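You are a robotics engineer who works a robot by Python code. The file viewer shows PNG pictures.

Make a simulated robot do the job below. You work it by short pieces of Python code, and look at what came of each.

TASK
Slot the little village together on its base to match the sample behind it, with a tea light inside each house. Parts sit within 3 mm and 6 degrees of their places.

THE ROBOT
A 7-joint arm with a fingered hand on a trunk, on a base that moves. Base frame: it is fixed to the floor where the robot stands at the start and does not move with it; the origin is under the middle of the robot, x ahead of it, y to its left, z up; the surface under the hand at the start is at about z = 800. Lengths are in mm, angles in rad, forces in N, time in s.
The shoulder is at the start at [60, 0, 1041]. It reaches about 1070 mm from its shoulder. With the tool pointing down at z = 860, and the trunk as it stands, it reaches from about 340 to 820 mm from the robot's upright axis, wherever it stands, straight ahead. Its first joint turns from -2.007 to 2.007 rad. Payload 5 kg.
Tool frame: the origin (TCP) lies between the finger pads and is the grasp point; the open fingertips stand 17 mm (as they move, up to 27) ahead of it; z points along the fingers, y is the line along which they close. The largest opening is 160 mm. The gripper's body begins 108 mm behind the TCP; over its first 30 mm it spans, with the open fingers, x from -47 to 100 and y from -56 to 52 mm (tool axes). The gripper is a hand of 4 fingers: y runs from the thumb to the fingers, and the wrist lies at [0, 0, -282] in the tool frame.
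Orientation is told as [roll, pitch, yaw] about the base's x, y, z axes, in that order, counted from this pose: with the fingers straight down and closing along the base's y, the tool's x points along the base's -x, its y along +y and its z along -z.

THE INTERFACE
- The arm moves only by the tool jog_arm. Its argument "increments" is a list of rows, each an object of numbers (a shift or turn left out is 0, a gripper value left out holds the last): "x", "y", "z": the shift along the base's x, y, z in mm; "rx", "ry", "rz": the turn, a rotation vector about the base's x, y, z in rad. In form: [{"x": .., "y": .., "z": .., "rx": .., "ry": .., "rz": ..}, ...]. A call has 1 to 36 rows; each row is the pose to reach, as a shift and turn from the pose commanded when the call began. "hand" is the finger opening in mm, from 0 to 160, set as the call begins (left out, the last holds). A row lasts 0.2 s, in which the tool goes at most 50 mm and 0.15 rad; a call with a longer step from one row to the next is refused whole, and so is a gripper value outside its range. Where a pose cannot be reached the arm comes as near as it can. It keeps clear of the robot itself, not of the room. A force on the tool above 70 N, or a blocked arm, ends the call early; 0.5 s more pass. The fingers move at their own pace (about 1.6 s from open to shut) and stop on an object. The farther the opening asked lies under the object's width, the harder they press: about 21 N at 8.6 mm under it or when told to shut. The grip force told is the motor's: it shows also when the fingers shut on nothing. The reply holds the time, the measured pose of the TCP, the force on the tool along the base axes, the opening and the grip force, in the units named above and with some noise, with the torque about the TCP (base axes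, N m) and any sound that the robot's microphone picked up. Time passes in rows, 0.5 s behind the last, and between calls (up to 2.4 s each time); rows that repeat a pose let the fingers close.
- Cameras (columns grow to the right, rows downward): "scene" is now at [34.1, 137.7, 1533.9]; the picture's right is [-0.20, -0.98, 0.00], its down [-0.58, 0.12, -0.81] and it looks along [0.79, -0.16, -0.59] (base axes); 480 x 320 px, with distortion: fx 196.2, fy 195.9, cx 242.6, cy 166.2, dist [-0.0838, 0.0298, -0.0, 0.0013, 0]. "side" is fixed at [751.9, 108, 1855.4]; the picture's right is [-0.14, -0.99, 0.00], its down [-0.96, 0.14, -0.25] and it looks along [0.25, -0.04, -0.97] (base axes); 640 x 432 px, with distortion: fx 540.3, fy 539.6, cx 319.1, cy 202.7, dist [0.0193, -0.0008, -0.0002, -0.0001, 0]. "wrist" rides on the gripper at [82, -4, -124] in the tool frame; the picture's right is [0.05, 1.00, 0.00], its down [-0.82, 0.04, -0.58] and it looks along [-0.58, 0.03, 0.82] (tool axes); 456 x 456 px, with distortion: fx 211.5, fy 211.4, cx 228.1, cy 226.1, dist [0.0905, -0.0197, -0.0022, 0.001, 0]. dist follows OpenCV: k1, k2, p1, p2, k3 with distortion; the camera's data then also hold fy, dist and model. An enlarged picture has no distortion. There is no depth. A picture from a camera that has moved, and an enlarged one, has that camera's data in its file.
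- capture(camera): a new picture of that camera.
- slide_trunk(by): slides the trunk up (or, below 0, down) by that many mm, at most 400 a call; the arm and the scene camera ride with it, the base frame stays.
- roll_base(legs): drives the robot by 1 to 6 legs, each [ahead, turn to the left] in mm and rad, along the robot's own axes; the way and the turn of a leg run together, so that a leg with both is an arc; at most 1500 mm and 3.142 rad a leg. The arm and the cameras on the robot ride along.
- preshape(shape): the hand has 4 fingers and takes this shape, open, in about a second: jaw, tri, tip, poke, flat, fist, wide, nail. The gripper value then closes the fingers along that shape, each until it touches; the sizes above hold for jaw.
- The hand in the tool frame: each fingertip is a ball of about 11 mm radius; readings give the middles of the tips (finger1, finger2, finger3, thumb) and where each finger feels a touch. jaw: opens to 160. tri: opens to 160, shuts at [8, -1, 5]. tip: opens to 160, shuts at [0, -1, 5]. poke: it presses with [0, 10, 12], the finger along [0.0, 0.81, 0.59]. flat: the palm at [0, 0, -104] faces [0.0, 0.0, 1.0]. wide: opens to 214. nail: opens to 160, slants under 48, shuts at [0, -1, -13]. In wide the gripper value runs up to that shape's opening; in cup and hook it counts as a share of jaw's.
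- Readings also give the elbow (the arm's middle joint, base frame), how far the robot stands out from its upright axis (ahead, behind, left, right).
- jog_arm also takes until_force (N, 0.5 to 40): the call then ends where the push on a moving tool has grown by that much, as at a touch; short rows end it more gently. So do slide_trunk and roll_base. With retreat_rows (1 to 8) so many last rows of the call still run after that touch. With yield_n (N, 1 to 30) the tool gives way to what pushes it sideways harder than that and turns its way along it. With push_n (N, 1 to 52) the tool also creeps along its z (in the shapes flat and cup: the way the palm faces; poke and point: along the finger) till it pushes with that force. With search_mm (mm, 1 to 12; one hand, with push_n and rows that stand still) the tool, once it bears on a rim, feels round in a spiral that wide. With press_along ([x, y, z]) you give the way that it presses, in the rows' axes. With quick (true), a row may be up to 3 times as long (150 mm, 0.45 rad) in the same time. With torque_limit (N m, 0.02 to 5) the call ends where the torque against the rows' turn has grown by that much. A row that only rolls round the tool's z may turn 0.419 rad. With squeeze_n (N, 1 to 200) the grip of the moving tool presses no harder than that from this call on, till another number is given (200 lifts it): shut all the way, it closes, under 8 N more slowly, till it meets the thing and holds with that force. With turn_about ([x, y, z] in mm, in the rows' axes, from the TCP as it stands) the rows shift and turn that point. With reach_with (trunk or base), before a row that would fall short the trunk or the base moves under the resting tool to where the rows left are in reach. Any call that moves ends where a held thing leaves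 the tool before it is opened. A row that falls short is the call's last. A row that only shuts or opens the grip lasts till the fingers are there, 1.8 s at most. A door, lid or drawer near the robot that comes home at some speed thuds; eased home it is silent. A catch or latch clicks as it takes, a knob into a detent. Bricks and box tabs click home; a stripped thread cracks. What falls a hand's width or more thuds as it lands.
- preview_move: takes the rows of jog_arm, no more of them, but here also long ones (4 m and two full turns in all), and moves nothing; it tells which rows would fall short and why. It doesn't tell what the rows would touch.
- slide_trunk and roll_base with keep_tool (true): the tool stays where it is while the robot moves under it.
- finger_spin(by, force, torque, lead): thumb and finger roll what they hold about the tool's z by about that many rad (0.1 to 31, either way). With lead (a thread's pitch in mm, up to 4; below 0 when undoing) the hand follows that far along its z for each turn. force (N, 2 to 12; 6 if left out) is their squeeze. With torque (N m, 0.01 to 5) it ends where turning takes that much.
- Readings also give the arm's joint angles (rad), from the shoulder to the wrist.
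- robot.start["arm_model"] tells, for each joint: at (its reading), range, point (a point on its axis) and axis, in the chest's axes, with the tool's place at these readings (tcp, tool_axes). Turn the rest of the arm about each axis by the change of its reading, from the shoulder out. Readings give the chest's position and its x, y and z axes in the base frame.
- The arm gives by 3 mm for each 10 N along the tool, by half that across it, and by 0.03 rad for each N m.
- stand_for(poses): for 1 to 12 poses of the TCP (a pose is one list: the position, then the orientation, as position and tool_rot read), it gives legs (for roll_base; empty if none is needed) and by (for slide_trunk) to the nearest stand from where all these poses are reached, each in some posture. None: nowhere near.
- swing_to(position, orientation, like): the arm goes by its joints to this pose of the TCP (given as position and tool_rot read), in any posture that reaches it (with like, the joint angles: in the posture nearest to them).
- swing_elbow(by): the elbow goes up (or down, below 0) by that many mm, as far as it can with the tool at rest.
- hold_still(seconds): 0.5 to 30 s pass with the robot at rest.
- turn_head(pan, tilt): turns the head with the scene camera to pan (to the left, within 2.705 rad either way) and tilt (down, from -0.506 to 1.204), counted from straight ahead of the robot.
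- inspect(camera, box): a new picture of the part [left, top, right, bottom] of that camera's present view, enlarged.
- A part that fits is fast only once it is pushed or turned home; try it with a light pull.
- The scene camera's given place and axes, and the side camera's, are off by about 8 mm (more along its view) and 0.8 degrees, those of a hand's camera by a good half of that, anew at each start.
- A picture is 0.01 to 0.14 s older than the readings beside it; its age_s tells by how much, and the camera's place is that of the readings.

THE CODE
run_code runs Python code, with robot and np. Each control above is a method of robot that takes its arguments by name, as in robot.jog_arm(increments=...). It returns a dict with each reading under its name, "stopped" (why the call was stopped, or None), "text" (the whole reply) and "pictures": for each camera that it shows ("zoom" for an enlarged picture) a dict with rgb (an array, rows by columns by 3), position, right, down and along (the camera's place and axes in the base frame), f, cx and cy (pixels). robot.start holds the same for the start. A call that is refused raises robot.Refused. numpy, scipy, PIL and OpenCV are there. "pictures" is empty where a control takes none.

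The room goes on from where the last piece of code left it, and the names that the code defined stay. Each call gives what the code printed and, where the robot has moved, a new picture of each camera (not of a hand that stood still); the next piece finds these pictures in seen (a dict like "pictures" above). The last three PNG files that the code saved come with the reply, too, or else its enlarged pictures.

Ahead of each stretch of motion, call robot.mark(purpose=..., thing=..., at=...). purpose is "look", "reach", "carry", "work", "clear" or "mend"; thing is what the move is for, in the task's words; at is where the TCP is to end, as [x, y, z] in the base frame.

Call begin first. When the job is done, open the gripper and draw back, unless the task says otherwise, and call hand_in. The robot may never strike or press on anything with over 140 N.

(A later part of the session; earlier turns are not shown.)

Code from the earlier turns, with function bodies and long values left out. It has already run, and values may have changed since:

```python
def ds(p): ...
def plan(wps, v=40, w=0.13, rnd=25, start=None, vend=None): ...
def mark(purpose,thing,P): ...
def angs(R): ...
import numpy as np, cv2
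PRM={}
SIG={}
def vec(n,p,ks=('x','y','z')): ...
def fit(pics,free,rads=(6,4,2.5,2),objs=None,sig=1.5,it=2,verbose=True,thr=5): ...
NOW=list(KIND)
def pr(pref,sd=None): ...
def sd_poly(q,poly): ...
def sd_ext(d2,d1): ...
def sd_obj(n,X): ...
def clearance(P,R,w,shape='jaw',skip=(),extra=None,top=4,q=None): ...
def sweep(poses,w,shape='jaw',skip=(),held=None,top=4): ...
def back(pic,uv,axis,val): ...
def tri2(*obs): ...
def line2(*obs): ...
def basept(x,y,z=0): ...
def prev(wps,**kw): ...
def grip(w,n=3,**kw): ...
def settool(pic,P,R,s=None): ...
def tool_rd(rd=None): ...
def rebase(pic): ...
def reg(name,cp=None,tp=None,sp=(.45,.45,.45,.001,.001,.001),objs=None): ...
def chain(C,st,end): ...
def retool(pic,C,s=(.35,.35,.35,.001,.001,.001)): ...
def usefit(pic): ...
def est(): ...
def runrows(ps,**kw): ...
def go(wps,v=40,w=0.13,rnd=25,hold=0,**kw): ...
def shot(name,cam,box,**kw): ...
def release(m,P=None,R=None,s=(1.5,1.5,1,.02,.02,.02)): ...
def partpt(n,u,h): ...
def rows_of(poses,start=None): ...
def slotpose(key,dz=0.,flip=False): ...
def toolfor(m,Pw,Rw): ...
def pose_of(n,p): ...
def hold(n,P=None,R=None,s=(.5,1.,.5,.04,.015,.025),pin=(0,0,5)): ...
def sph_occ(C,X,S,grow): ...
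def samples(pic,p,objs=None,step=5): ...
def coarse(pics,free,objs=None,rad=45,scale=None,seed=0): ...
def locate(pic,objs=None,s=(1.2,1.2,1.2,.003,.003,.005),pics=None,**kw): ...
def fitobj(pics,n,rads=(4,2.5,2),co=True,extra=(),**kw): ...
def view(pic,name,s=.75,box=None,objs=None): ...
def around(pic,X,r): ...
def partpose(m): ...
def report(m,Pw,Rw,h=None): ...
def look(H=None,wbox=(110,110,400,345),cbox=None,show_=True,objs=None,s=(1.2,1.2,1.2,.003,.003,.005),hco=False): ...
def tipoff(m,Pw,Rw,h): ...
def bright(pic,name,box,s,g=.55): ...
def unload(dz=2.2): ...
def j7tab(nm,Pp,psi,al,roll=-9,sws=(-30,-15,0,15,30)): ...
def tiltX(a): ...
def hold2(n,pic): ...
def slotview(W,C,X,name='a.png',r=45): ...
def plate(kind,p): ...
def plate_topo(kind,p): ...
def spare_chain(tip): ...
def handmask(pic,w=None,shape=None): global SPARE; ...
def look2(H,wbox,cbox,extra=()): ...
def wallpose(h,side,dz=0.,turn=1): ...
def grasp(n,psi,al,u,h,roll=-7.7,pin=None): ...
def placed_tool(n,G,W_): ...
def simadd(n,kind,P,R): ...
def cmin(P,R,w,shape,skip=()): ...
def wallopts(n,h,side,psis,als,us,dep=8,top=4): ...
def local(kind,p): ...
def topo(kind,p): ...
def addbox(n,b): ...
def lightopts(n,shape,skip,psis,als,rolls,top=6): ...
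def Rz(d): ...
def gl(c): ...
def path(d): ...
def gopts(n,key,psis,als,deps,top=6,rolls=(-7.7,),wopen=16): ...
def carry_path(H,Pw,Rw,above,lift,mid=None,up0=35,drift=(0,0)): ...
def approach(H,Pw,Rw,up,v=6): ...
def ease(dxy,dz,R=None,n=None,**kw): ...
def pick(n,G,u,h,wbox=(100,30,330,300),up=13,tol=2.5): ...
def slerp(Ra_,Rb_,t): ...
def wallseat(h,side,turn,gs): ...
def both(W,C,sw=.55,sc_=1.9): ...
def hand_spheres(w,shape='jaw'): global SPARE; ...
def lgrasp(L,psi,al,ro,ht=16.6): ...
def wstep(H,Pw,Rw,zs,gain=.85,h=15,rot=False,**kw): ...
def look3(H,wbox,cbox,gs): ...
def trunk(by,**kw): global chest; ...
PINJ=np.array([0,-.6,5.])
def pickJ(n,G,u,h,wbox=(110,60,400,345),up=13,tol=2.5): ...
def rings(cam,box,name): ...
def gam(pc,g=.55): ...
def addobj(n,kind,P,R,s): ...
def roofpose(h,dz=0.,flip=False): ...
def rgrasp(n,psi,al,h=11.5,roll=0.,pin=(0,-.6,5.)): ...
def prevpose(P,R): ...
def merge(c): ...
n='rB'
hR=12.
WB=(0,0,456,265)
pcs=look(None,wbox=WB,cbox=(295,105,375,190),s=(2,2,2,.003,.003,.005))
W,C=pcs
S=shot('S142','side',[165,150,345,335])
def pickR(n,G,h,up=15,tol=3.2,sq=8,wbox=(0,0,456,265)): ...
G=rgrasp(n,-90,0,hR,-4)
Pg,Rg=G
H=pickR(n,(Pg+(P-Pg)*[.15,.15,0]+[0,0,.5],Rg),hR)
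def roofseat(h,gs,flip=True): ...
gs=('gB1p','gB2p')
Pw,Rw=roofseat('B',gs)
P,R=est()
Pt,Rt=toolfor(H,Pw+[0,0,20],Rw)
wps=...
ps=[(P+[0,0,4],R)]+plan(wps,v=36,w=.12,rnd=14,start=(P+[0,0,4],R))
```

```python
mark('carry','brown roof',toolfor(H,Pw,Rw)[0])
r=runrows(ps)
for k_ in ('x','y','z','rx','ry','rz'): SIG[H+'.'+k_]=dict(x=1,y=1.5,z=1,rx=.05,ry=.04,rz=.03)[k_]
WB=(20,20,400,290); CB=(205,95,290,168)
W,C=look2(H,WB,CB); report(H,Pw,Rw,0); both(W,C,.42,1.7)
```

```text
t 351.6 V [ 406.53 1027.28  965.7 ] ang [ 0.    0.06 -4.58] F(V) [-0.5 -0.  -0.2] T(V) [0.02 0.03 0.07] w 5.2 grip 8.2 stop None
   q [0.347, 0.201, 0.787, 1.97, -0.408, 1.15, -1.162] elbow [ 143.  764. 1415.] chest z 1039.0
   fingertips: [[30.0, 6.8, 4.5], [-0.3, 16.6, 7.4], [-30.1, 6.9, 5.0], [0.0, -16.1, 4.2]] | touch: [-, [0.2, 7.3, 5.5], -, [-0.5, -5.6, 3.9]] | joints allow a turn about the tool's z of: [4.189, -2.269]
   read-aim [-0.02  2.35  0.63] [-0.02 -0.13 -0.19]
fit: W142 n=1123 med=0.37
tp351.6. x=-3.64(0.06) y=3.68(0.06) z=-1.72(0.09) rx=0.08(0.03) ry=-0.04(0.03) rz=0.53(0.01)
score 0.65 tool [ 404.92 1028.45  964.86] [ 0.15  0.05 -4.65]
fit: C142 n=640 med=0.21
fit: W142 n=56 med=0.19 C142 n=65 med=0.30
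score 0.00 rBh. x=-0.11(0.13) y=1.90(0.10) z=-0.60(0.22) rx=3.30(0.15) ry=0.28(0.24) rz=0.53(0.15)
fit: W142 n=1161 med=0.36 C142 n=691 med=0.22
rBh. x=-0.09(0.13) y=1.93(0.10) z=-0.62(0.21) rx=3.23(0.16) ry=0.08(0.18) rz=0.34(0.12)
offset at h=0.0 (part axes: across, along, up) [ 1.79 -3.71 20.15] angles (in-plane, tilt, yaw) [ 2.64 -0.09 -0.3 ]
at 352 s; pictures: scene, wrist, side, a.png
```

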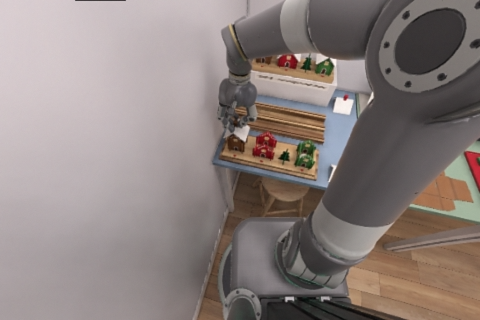

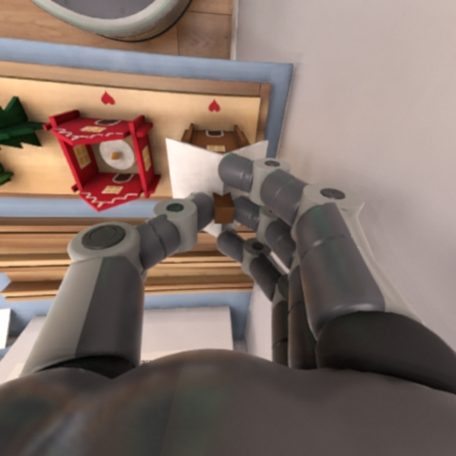

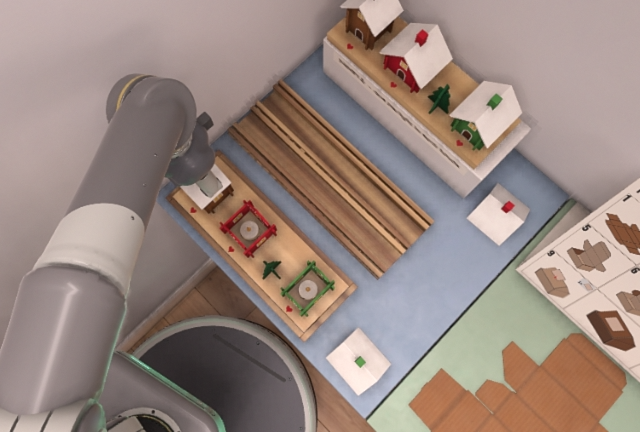

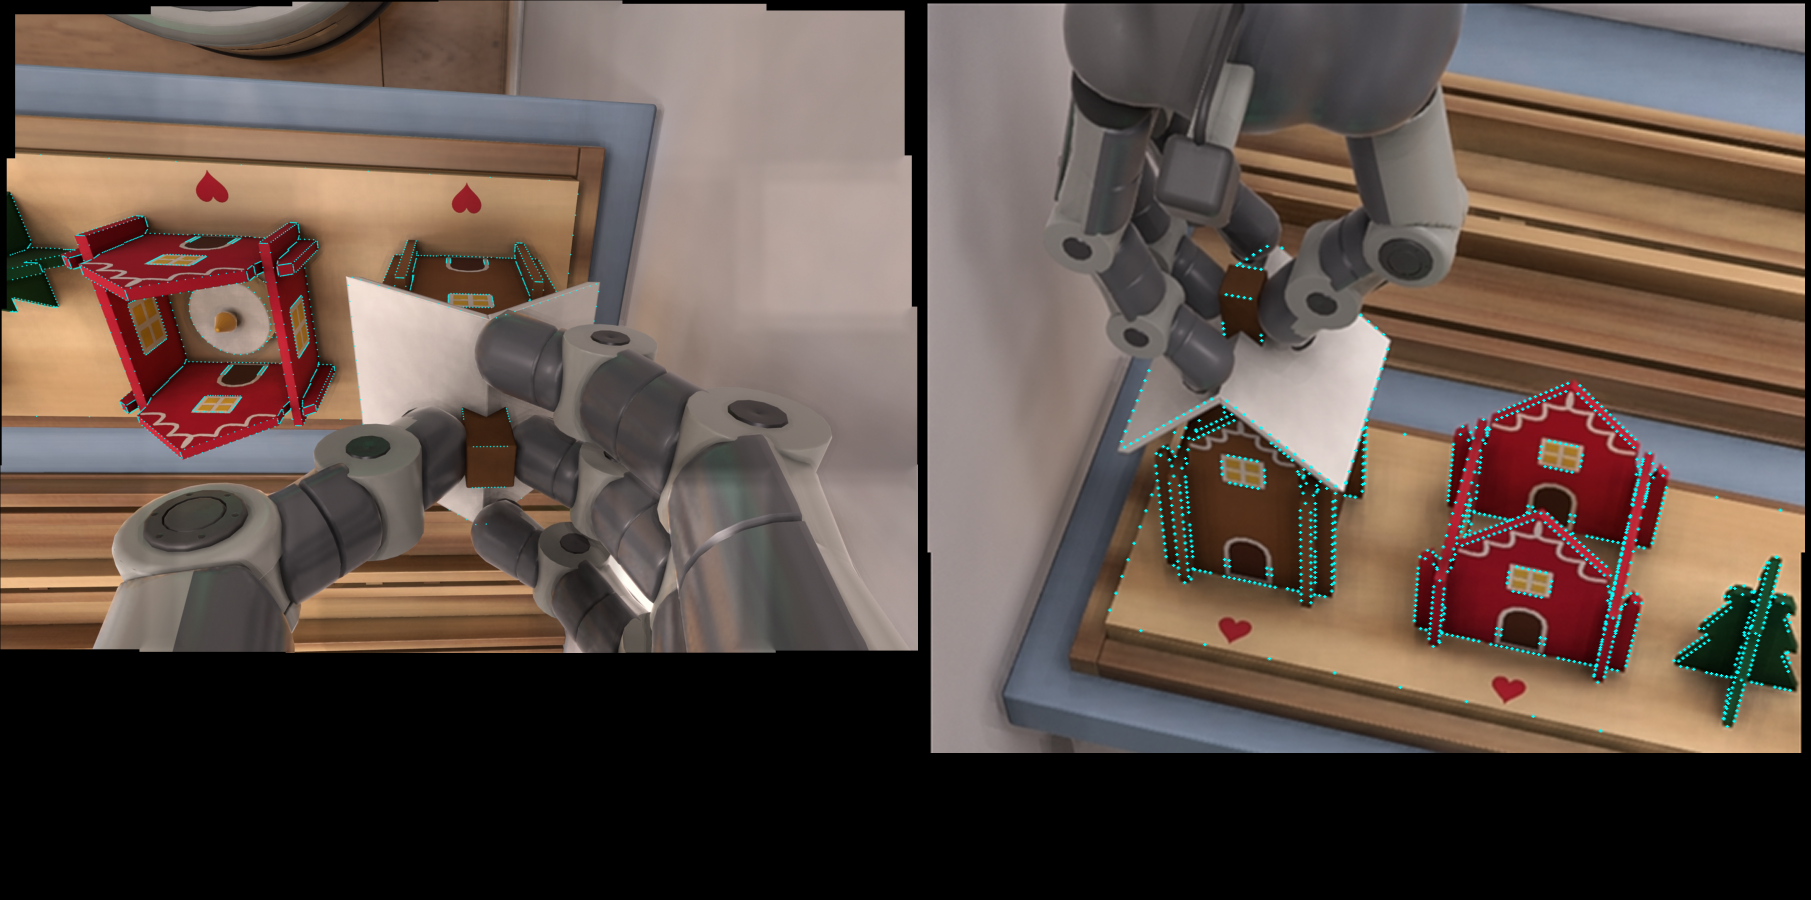

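```python
r=wstep(H,Pw,Rw,(14,9,6,5),gain=.85,h=0,rot=True)
W,C=look2(H,WB,CB); report(H,Pw,Rw,0); both(W,C,.42,1.7)
```

```text
t 352.8 V [ 409.84 1022.84  949.5 ] ang [ 0.    0.06 -7.28] F(V) [ 0.1  0.8 -0.8] T(V) [-0.01 -0.    0.03] w 5.2 grip 7.7 stop None
   q [0.384, 0.202, 0.784, 2.016, -0.337, 1.059, -1.199] elbow [ 140.  761. 1415.] chest z 1039.0
   fingertips: [[30.0, 6.8, 4.5], [-0.3, 16.6, 7.4], [-30.1, 6.9, 5.0], [0.0, -16.1, 4.2]] | touch: [-, [0.2, 8.2, 5.9], -, [-0.2, -5.7, 4.9]] | joints allow a turn about the tool's z of: [4.363, -2.269]
   read-aim [ 3.77 -2.46 -0.23] [-0.02  0.04 -0.38]
fit: W143 n=1057 med=0.39
tp352.8. x=-1.42(0.05) y=2.54(0.06) z=-1.50(0.08) rx=0.15(0.03) ry=-0.09(0.03) rz=0.28(0.01)
score 0.75 tool [ 408.65 1023.53  949.83] [ 0.19  0.17 -7.36]
fit: C143 n=601 med=0.20
fit: W143 n=71 med=0.23 C143 n=60 med=0.21
score 0.00 rBh. x=-0.07(0.12) y=1.91(0.10) z=-0.64(0.21) rx=3.20(0.14) ry=0.05(0.17) rz=0.32(0.10)
fit: W143 n=1095 med=0.36 C143 n=653 med=0.19
rBh. x=-0.08(0.13) y=1.92(0.10) z=-0.62(0.21) rx=3.21(0.14) ry=0.06(0.17) rz=0.32(0.10)
offset at h=0.0 (part axes: across, along, up) [-1.97  0.45  5.2 ] angles (in-plane, tilt, yaw) [-0.08  0.05 -0.23]
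at 353 s; pictures: scene, wrist, side, a.png
```

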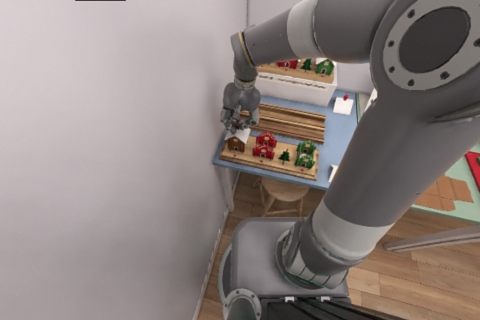

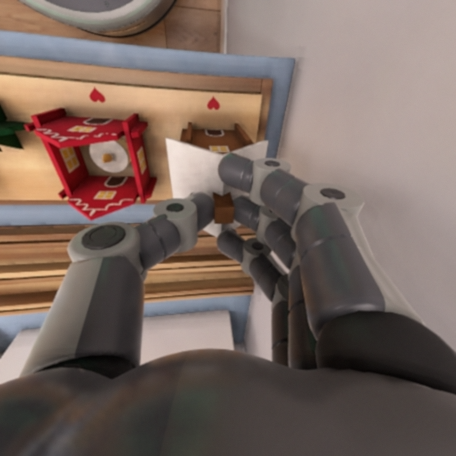

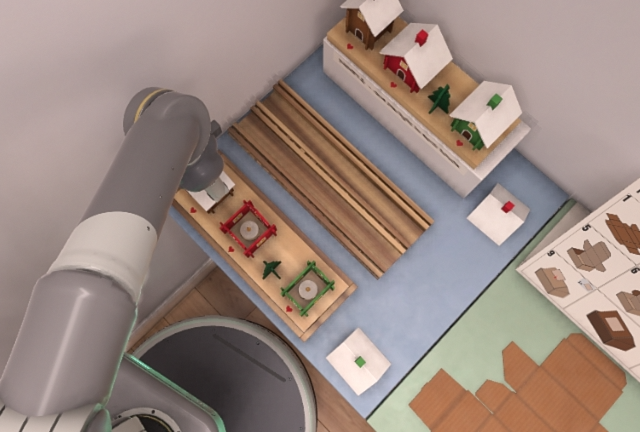

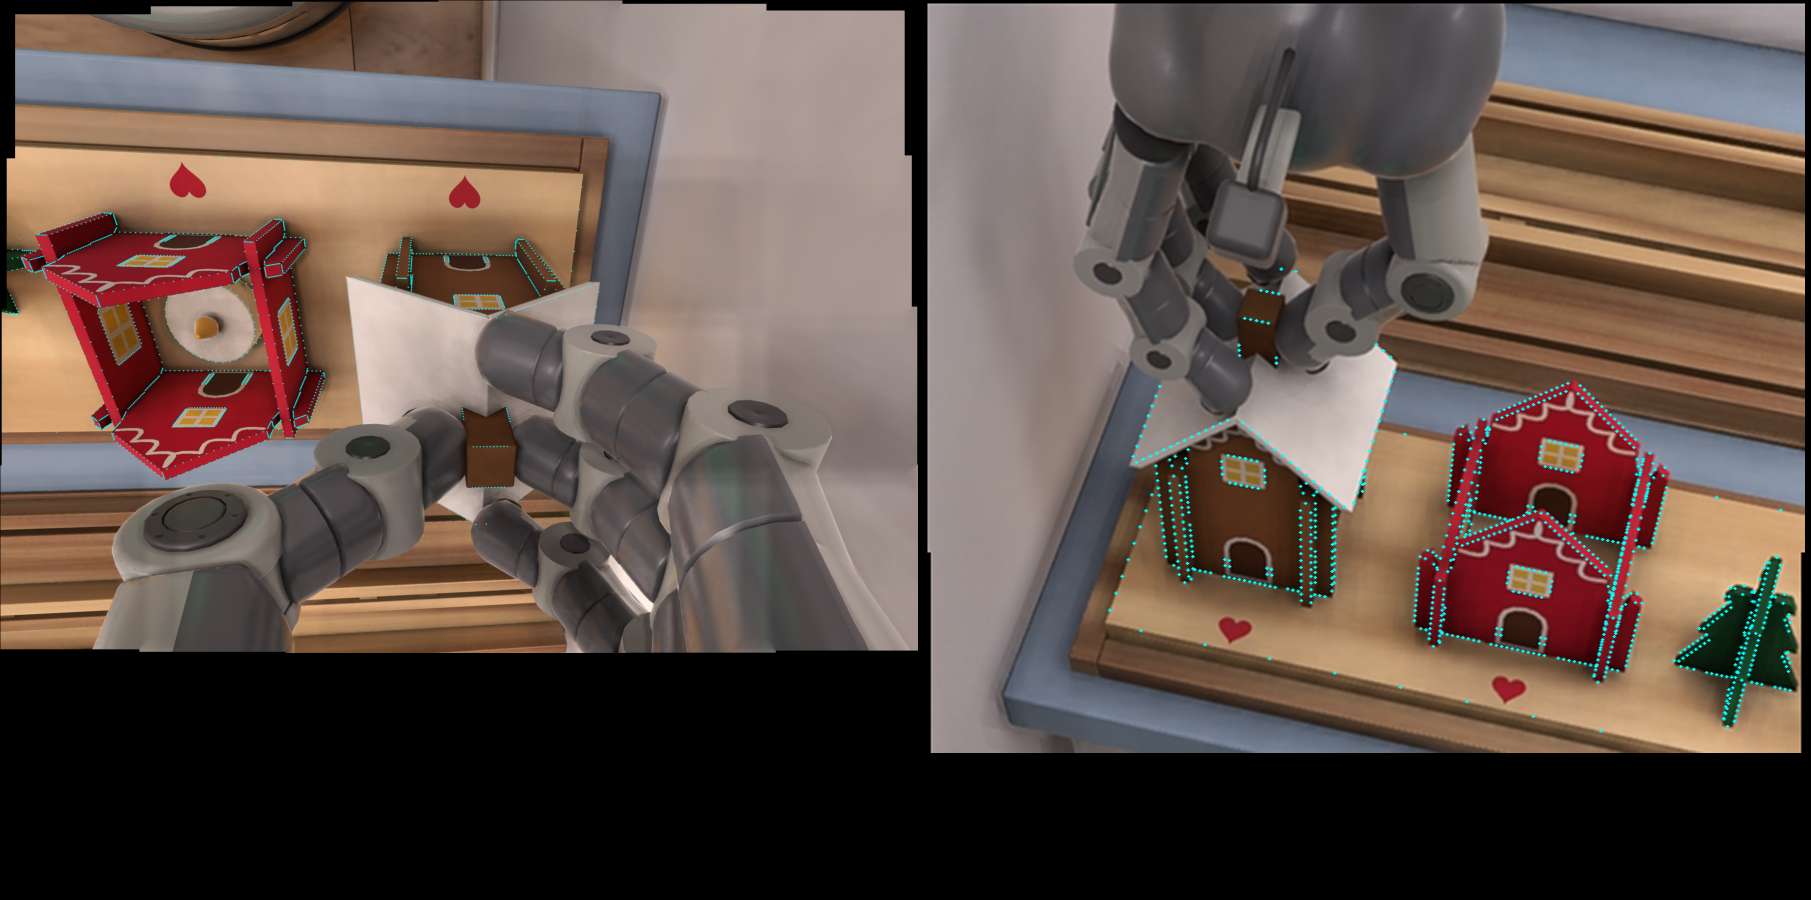

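```python
r=wstep(H,Pw,Rw,(2.6,1.4,.4,-.4),gain=.7,h=0,until_force=3)
W,C=look2(H,WB,CB); report(H,Pw,Rw,0); both(W,C,.42,1.7)
```

```text
t 354.0 V [ 408.2  1022.81  944.9 ] ang [ 0.    0.06 -7.28] F(V) [ 0.22 -0.54  0.7 ] T(V) [-0.03 -0.03  0.01] w 5.3 grip 7.8 stop None
   q [0.379, 0.209, 0.782, 2.021, -0.339, 1.045, -1.187] elbow [ 146.  759. 1412.] chest z 1039.1
   fingertips: [[30.0, 6.8, 4.5], [-0.3, 16.6, 7.4], [-30.1, 6.9, 5.0], [0.0, -16.1, 4.2]] | touch: [-, [-0.4, 7.4, 6.1], -, [0.3, -6.6, 4.5]] | joints allow a turn about the tool's z of: [4.363, -2.269]
   read-aim [ 2.06 -1.27  0.87] [-0.06  0.04 -0.18]
fit: W144 n=1037 med=0.39
tp354.0. x=-0.82(0.06) y=3.04(0.06) z=-0.49(0.08) rx=0.14(0.03) ry=-0.09(0.03) rz=0.27(0.02)
score 0.78 tool [ 407.87 1024.34  945.24] [ 0.18  0.17 -7.35]
fit: C144 n=583 med=0.21
fit: W144 n=71 med=0.21 C144 n=60 med=0.23
score 0.00 rBh. x=-0.06(0.12) y=1.87(0.10) z=-0.77(0.21) rx=3.29(0.15) ry=-0.13(0.17) rz=0.28(0.10)
fit: W144 n=1065 med=0.36 C144 n=634 med=0.21
rBh. x=-0.07(0.13) y=1.88(0.10) z=-0.76(0.21) rx=3.30(0.14) ry=-0.11(0.17) rz=0.29(0.10)
offset at h=0.0 (part axes: across, along, up) [-1.21 -0.27  0.73] angles (in-plane, tilt, yaw) [ 0.02  0.23 -0.23]
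at 354 s; pictures: scene, wrist, side, a.png
```

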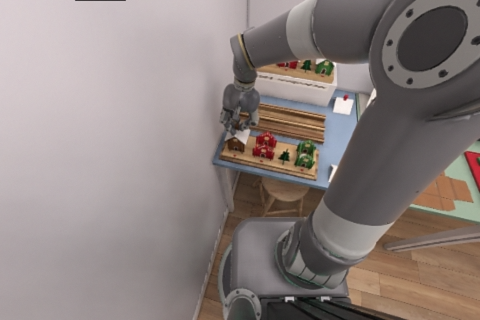

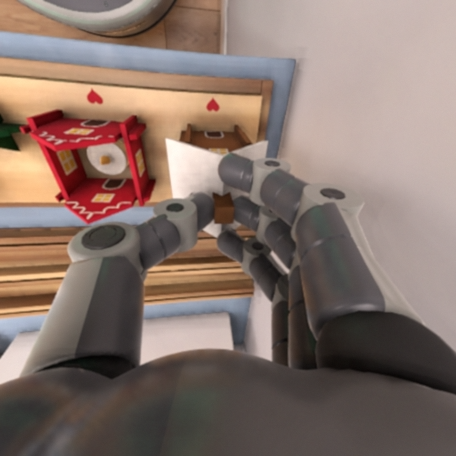

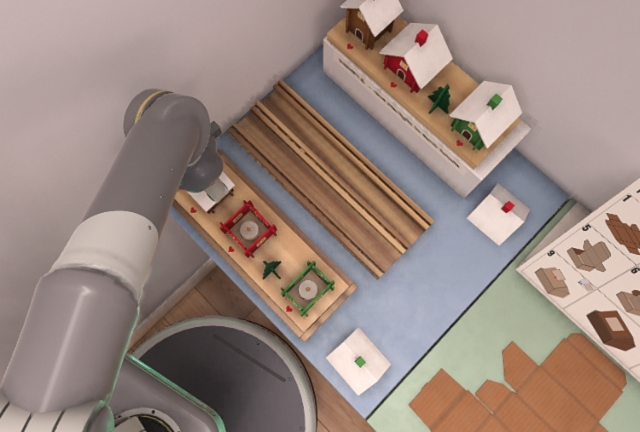

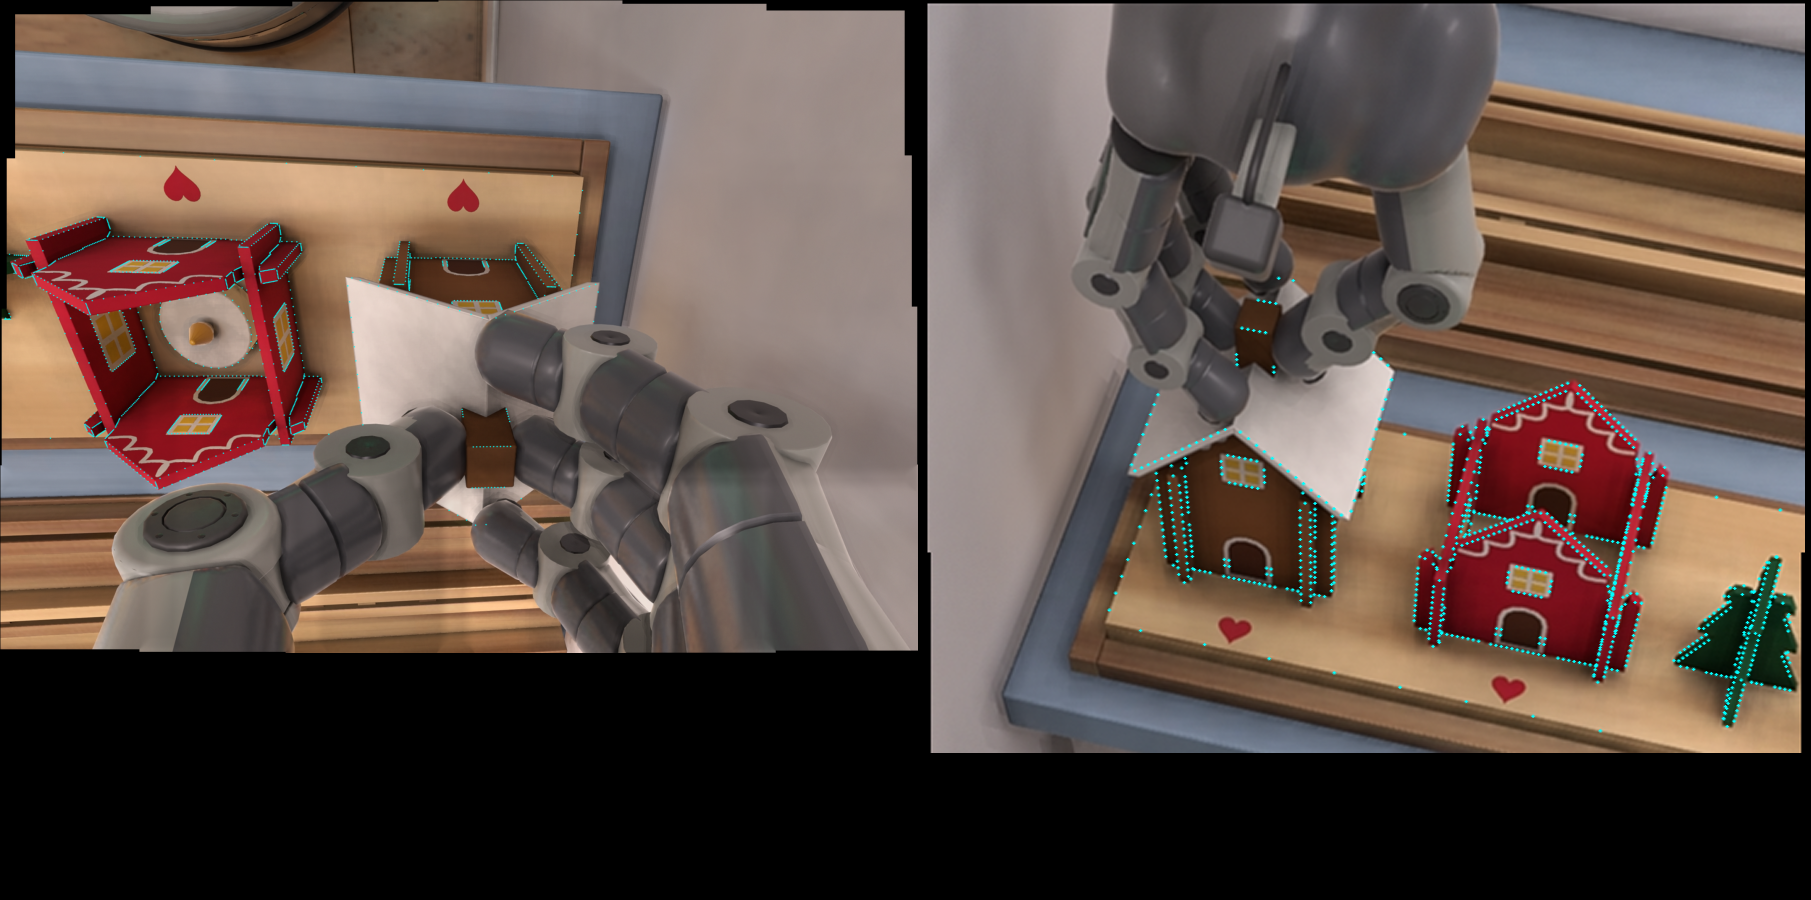

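```python
r=ease([-1.05,-.1],.25,n=2,until_force=3)
W,C=look2(H,WB,CB,extra=('gB1p.',)); report(H,Pw,Rw,0); both(W,C,.42,1.7)
```

```text
t 354.6 V [ 408.09 1023.51  944.8 ] ang [ 0.    0.17 -7.28] F(V) [0.84 0.12 1.9 ] T(V) [-0.04 -0.03 -0.01] w 5.4 grip 7.5 stop None
   q [0.38, 0.208, 0.784, 2.025, -0.337, 1.042, -1.187] elbow [ 143.  759. 1410.] chest z 1039.1
   fingertips: [[30.0, 6.8, 4.5], [-0.3, 16.6, 7.4], [-30.1, 6.9, 5.0], [0.0, -16.1, 4.2]] | touch: [-, [-0.6, 7.6, 5.9], -, [-0.3, -6.1, 5.4]] | joints allow a turn about the tool's z of: [4.363, -2.269]
   read-aim [ 1.72 -1.25 -0.39] [-0.04  0.01 -0.12]
fit: W145 n=1034 med=0.36
tp354.6. x=-0.28(0.06) y=2.91(0.06) z=-0.68(0.08) rx=0.15(0.03) ry=-0.09(0.03) rz=0.24(0.02)
score 0.78 tool [ 407.36 1024.12  944.8 ] [ 0.15  0.16 -7.36]
fit: C145 n=588 med=0.23
fit: W145 n=81 med=0.22 C145 n=59 med=0.40
score 0.00 rBh. x=0.12(0.11) y=1.89(0.10) z=-1.38(0.19) rx=3.17(0.15) ry=0.09(0.14) rz=0.01(0.09)
fit: W145 n=1076 med=0.31 C145 n=640 med=0.23
rBh. x=0.13(0.11) y=1.88(0.10) z=-1.40(0.19) rx=3.17(0.14) ry=0.10(0.14) rz=0.02(0.09)
gB1p. x=381.43(0.10) y=1026.44(0.09) z=820.44(0.37) rx=-0.07(0.14) ry=0.13(0.10) rz=0.56(0.15)
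offset at h=0.0 (part axes: across, along, up) [-0.51 -0.    0.88] angles (in-plane, tilt, yaw) [-0.12  0.04  0.02]
at 355 s; pictures: scene, wrist, side, a.png
```

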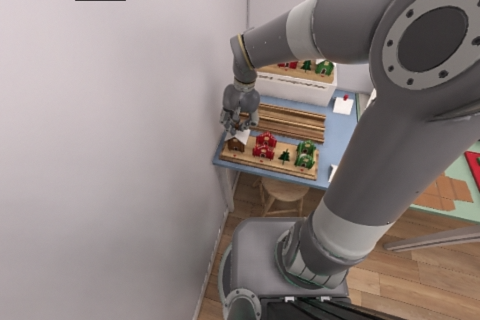

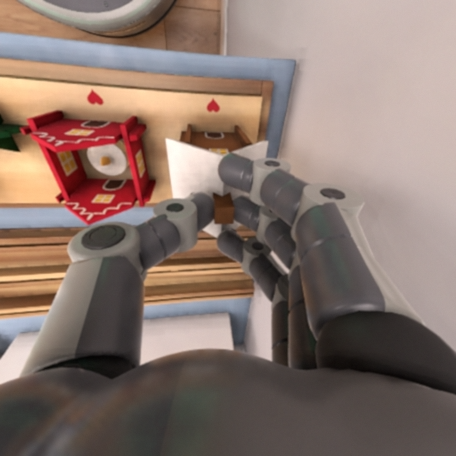

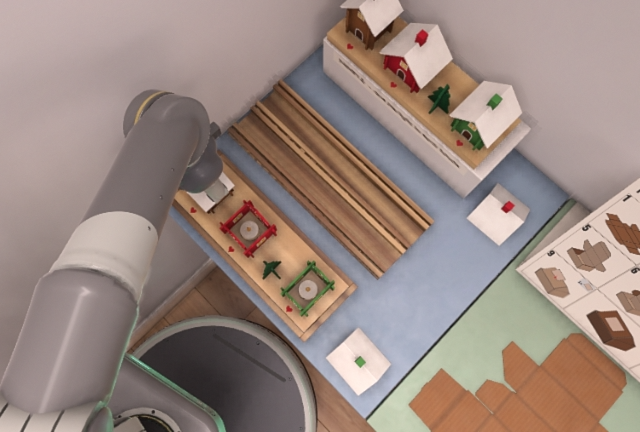

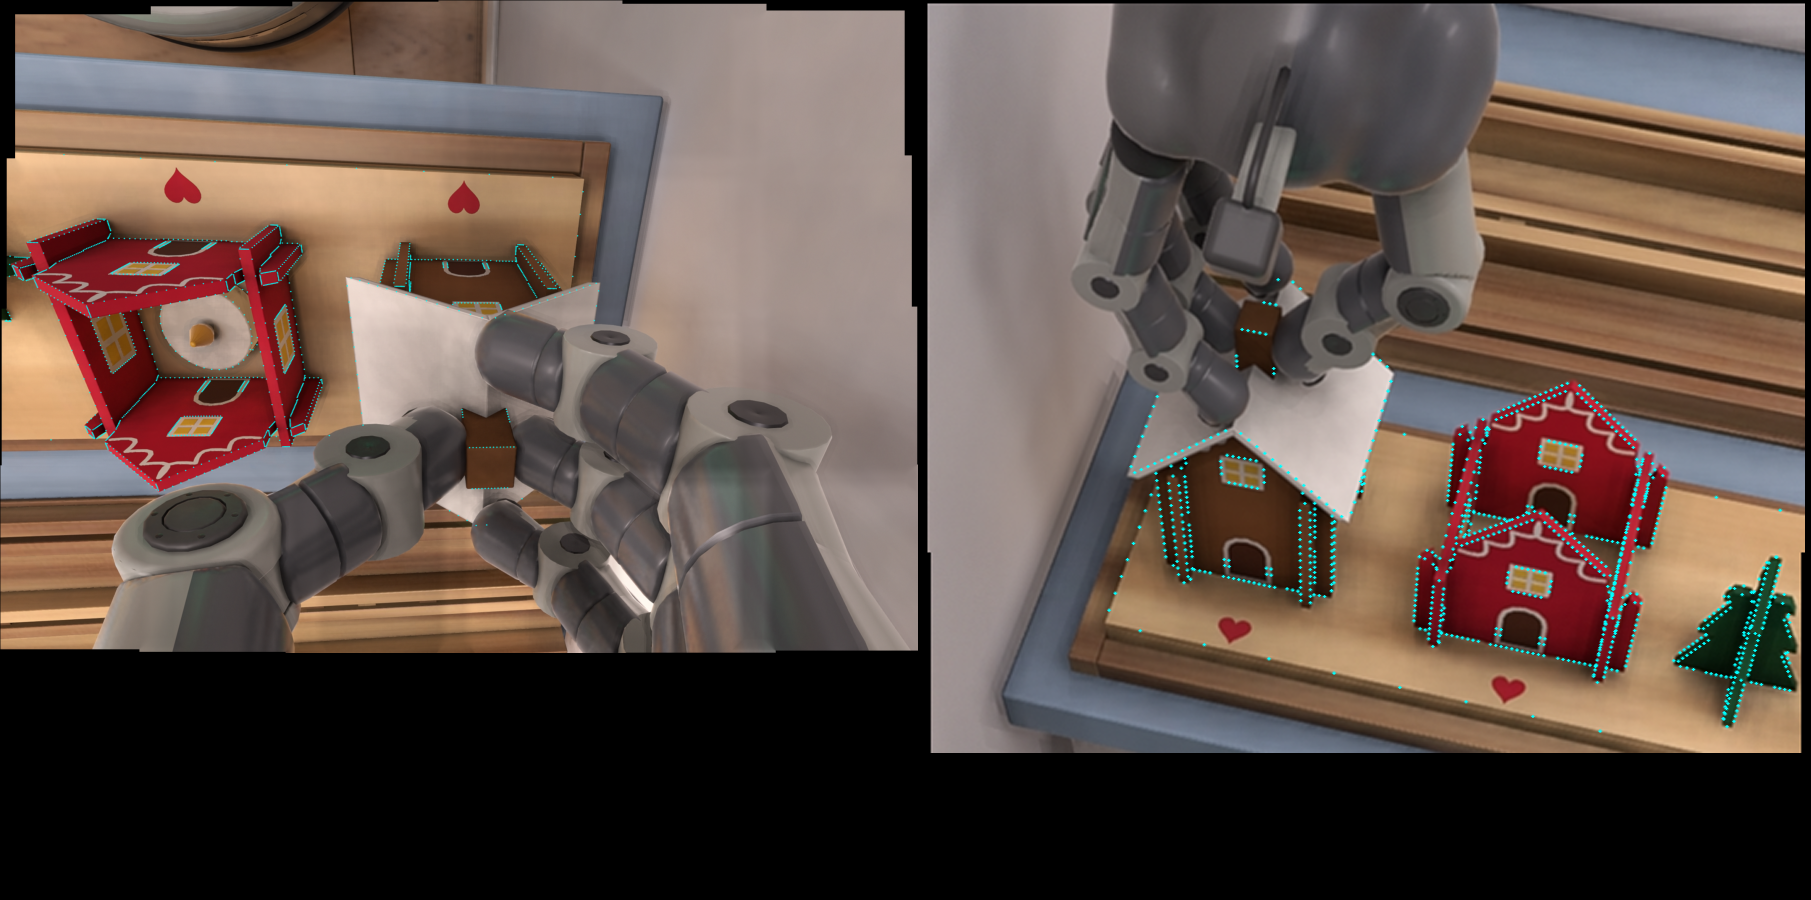

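```python
release(H,s=(1,1,1,.02,.02,.02)); P,R=est()
mark('clear','brown roof',P+[0,-2,30])
r=runrows([(P+[0,y_,z],R) for y_,z in((0,0),(0,.5),(0,2),(-.3,8),(-1,20),(-2,30))],hand=30)
pcs=look(None,wbox=WB,cbox=CB,objs=[m for m in NOW if m!='rBp']); W,C=pcs
sd=fit(pcs,['rBp.',W['tp']+'.'],rads=(4,3,2,1.5)); usefit(W); pr(['rBp.'],sd); print(vec('rBp',PRM)-Pw); both(W,C,.42,1.7)
```

```text
t 357.0 V [ 406.49 1020.34  973.8 ] ang [ 0.    0.17 -7.28] F(V) [ 0.02 -0.64  0.2 ] T(V) [-0.01  0.01  0.02] w 31.0 grip 0.1 stop None
   q [0.403, 0.152, 0.789, 1.995, -0.314, 1.126, -1.253] elbow [ 127.  761. 1417.] chest z 1039.0
   fingertips: [[29.9, 24.6, 6.0], [0.1, 26.0, 6.3], [-29.8, 25.0, 6.0], [-0.2, -27.7, 4.4]] | joints allow a turn about the tool's z of: [4.363, -2.269]
   read-aim [-0.14 -2.34 -1.04] [-0.05 -0.06 -0.13]
fit: W146 n=1083 med=0.39
tp357.0. x=-1.89(0.08) y=2.38(0.07) z=-1.93(0.09) rx=0.18(0.03) ry=-0.17(0.03) rz=0.23(0.02)
score 0.76 tool [ 405.75 1021.58  973.55] [ 0.14  0.25 -7.39]
fit: C146 n=675 med=0.23
fit: W146 n=1173 med=0.33 C146 n=669 med=0.22
rBp. x=406.97(0.10) y=1026.31(0.06) z=929.43(0.19) rx=-0.05(0.09) ry=-0.02(0.12) rz=-179.83(0.08)
[0.41 0.02 0.86]
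at 357 s; pictures: scene, wrist, side, a.png
```

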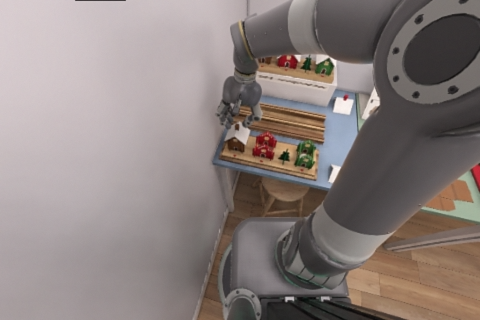

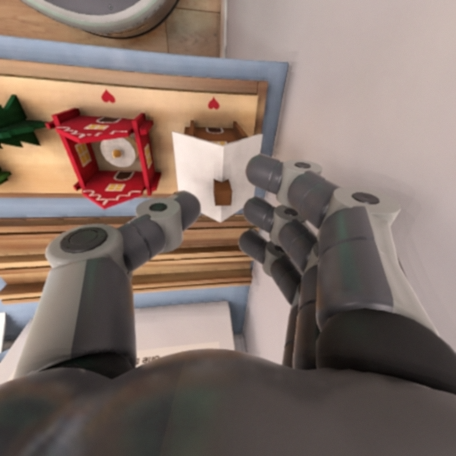

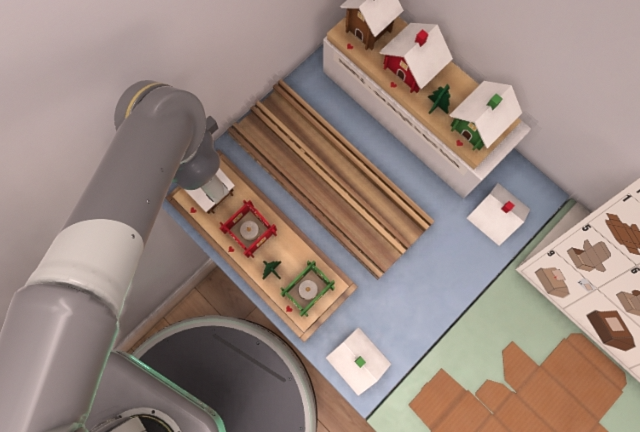

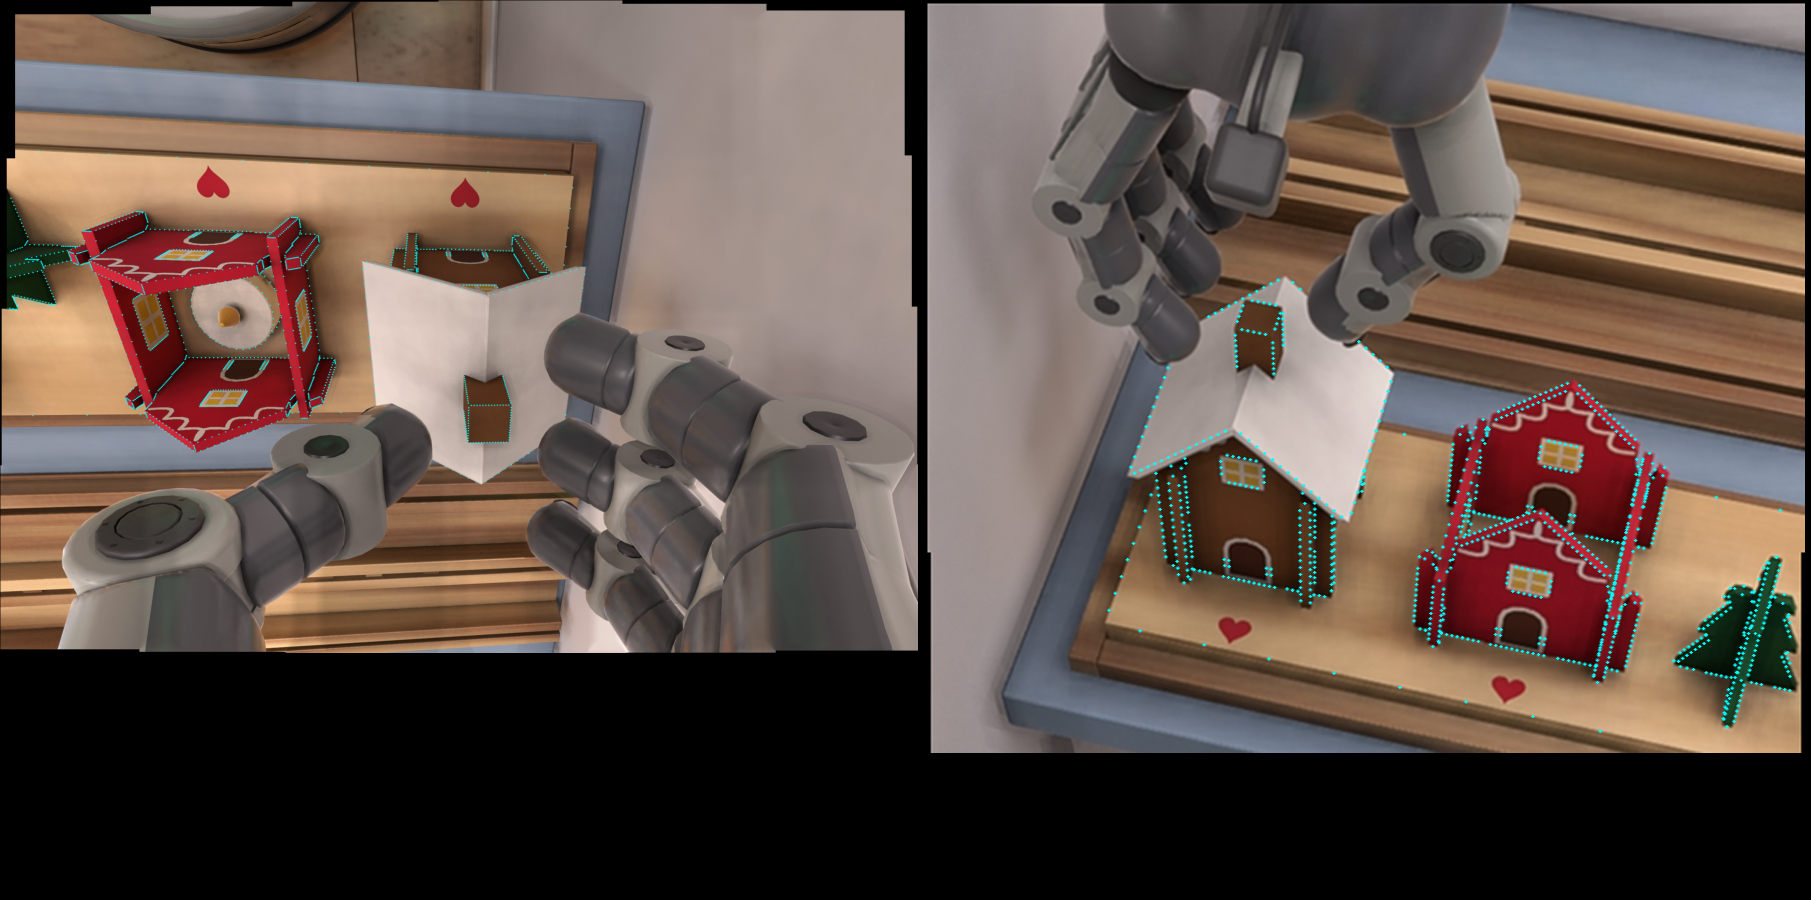

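```python
n='rR'; hR=12.8
G=rgrasp(n,-90,-7,hR,-7); Pg,Rg=G
P,R=est()
wps=[(P+[8,-22,16],R),(np.array([530,800,985.]),slerp(R,Rg,.5)),(np.array([660,610,945.]),Rg),(Pg+[-22,-3,48],Rg),(Pg+[-1,0,32],Rg)]
ps=plan(wps,v=45,w=.14,rnd=15,start=(P,R)); print(len(ps)); print(merge(sweep(ps,30,'jaw',top=30)))
print(merge(clearance(Pg,Rg,30,'jaw',skip=(n,),top=30)))
prev(wps+[(Pg,Rg)],w=.14,v=45)
for fl in(True,False):
    T=placed_tool(n,G,roofpose('R',0,fl)); print(T[0],angs(T[1]),clearance(*T,30,'jaw',skip=(n,),top=3)); j7tab('place',T[0],round(angs(T[1])[0]) if fl else -180,-7,-7)
```

```text
17
[(19.0, 'rR', 'th.2', 16), (23.2, 'rBp', 'f+0.2', 0), (27.7, 'ped', 'f+30.j2', 16), (31.5, 'sGr1', 'cam', 16)]
[(15.6, 'sGr1', 'cam'), (21.3, 'sG', 'cam'), (27.7, 'ped', 'f+30.j2'), (31.0, 'po8', 'palm')]
every row is in reach
[407.52 915.76 930.56] [ 0.18 -7.02 -7.04] [(19.3, 'gR1p', 'f-30.2'), (24.2, 'gR2p', 'f+30.2'), (44.5, 'wR1p', 'th.2')]
place 0 -7 -30: j7 -1.16 j6 1.23 elY 630 | -15: j7 -1.40 j6 1.16 elY 698 | 0: j7 -1.67 j6 1.18 elY 775 | 15: j7 -1.95 j6 1.26 elY 854 | 30: j7 -2.21 j6 1.41 elY 930
[406.28 915.8  930.56] [-179.82   -7.02   -7.03] [(18.7, 'gR2p', 'f-30.2'), (23.7, 'gR1p', 'f+30.2'), (31.5, 'rBp', 'th.0')]
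place -180 -7 -30: j7 2.40 j6 1.28 elY 647 | -15: j7 2.23 j6 1.12 elY 708 | 0: j7 1.99 j6 1.02 elY 778 | 15: j7 1.69 j6 1.00 elY 853 | 30: j7 1.38 j6 1.07 elY 927
at 357 s; pictures: scene, wrist, side
```

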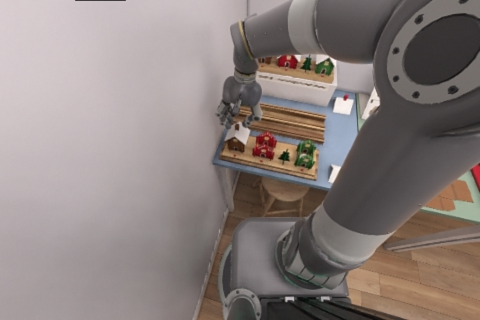

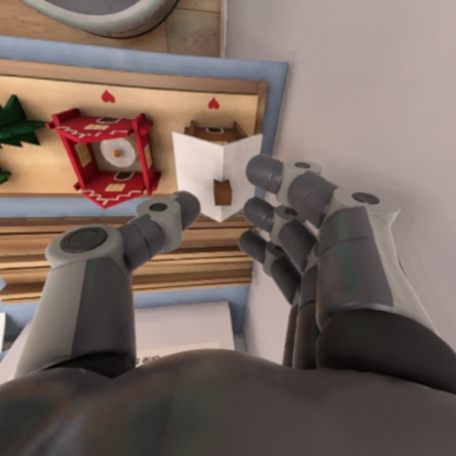

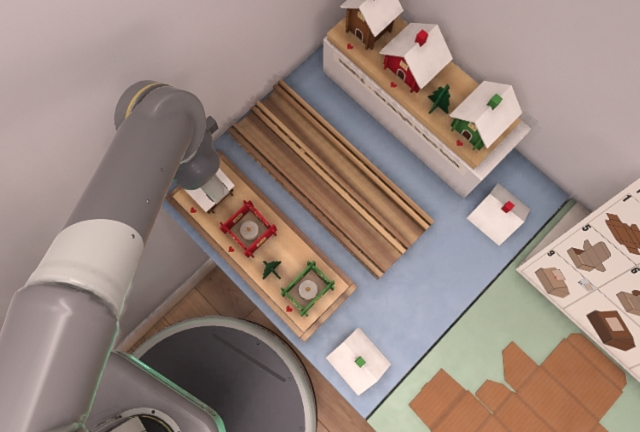

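```python
mark('reach','red roof',Pg)
r=go(wps,v=45,w=.14,rnd=15)
WR=(0,0,456,265)
pcs=look(None,wbox=WR,cbox=(300,60,380,150),s=(2.5,2.5,2.5,.003,.003,.005)); W,C=pcs
view(W,'a.png',.5); print(est()[0]-Pg)
S=shot('S143','side',[430,90,560,240]); view(S,'b.png',.9)
```

```text
t 360.9 V [785.73 594.05 898.6 ] ang [-87.43  -7.1   -6.47] F(V) [ 0.16 -0.12 -0.1 ] T(V) [-0.01  0.02 -0.01] w 31.0 grip 0.0 stop None
   q [0.569, 1.028, 0.195, 0.726, -0.48, 1.574, -0.73] elbow [ 370.  642. 1207.] chest z 1039.1
   fingertips: [[29.9, 24.6, 6.0], [0.1, 26.0, 6.3], [-29.8, 25.0, 6.0], [-0.2, -27.7, 4.4]] | joints allow a turn about the tool's z of: [4.014, -2.443]
   read-aim [ 1.43 -1.08  0.38] [0.17 0.52 0.26]
fit: W147 n=129 med=0.27
tp360.9. x=-0.70(0.10) y=1.13(0.13) z=-2.24(0.23) rx=0.16(0.09) ry=-0.02(0.13) rz=0.60(0.08)
score 0.86 tool [786.2  594.   898.12] [-87.24  -7.34  -6.82]
fit: C147 n=122 med=0.26
[ 0.22 -1.26 31.7 ]
at 361 s; pictures: scene, wrist, side, a.png, b.png
```

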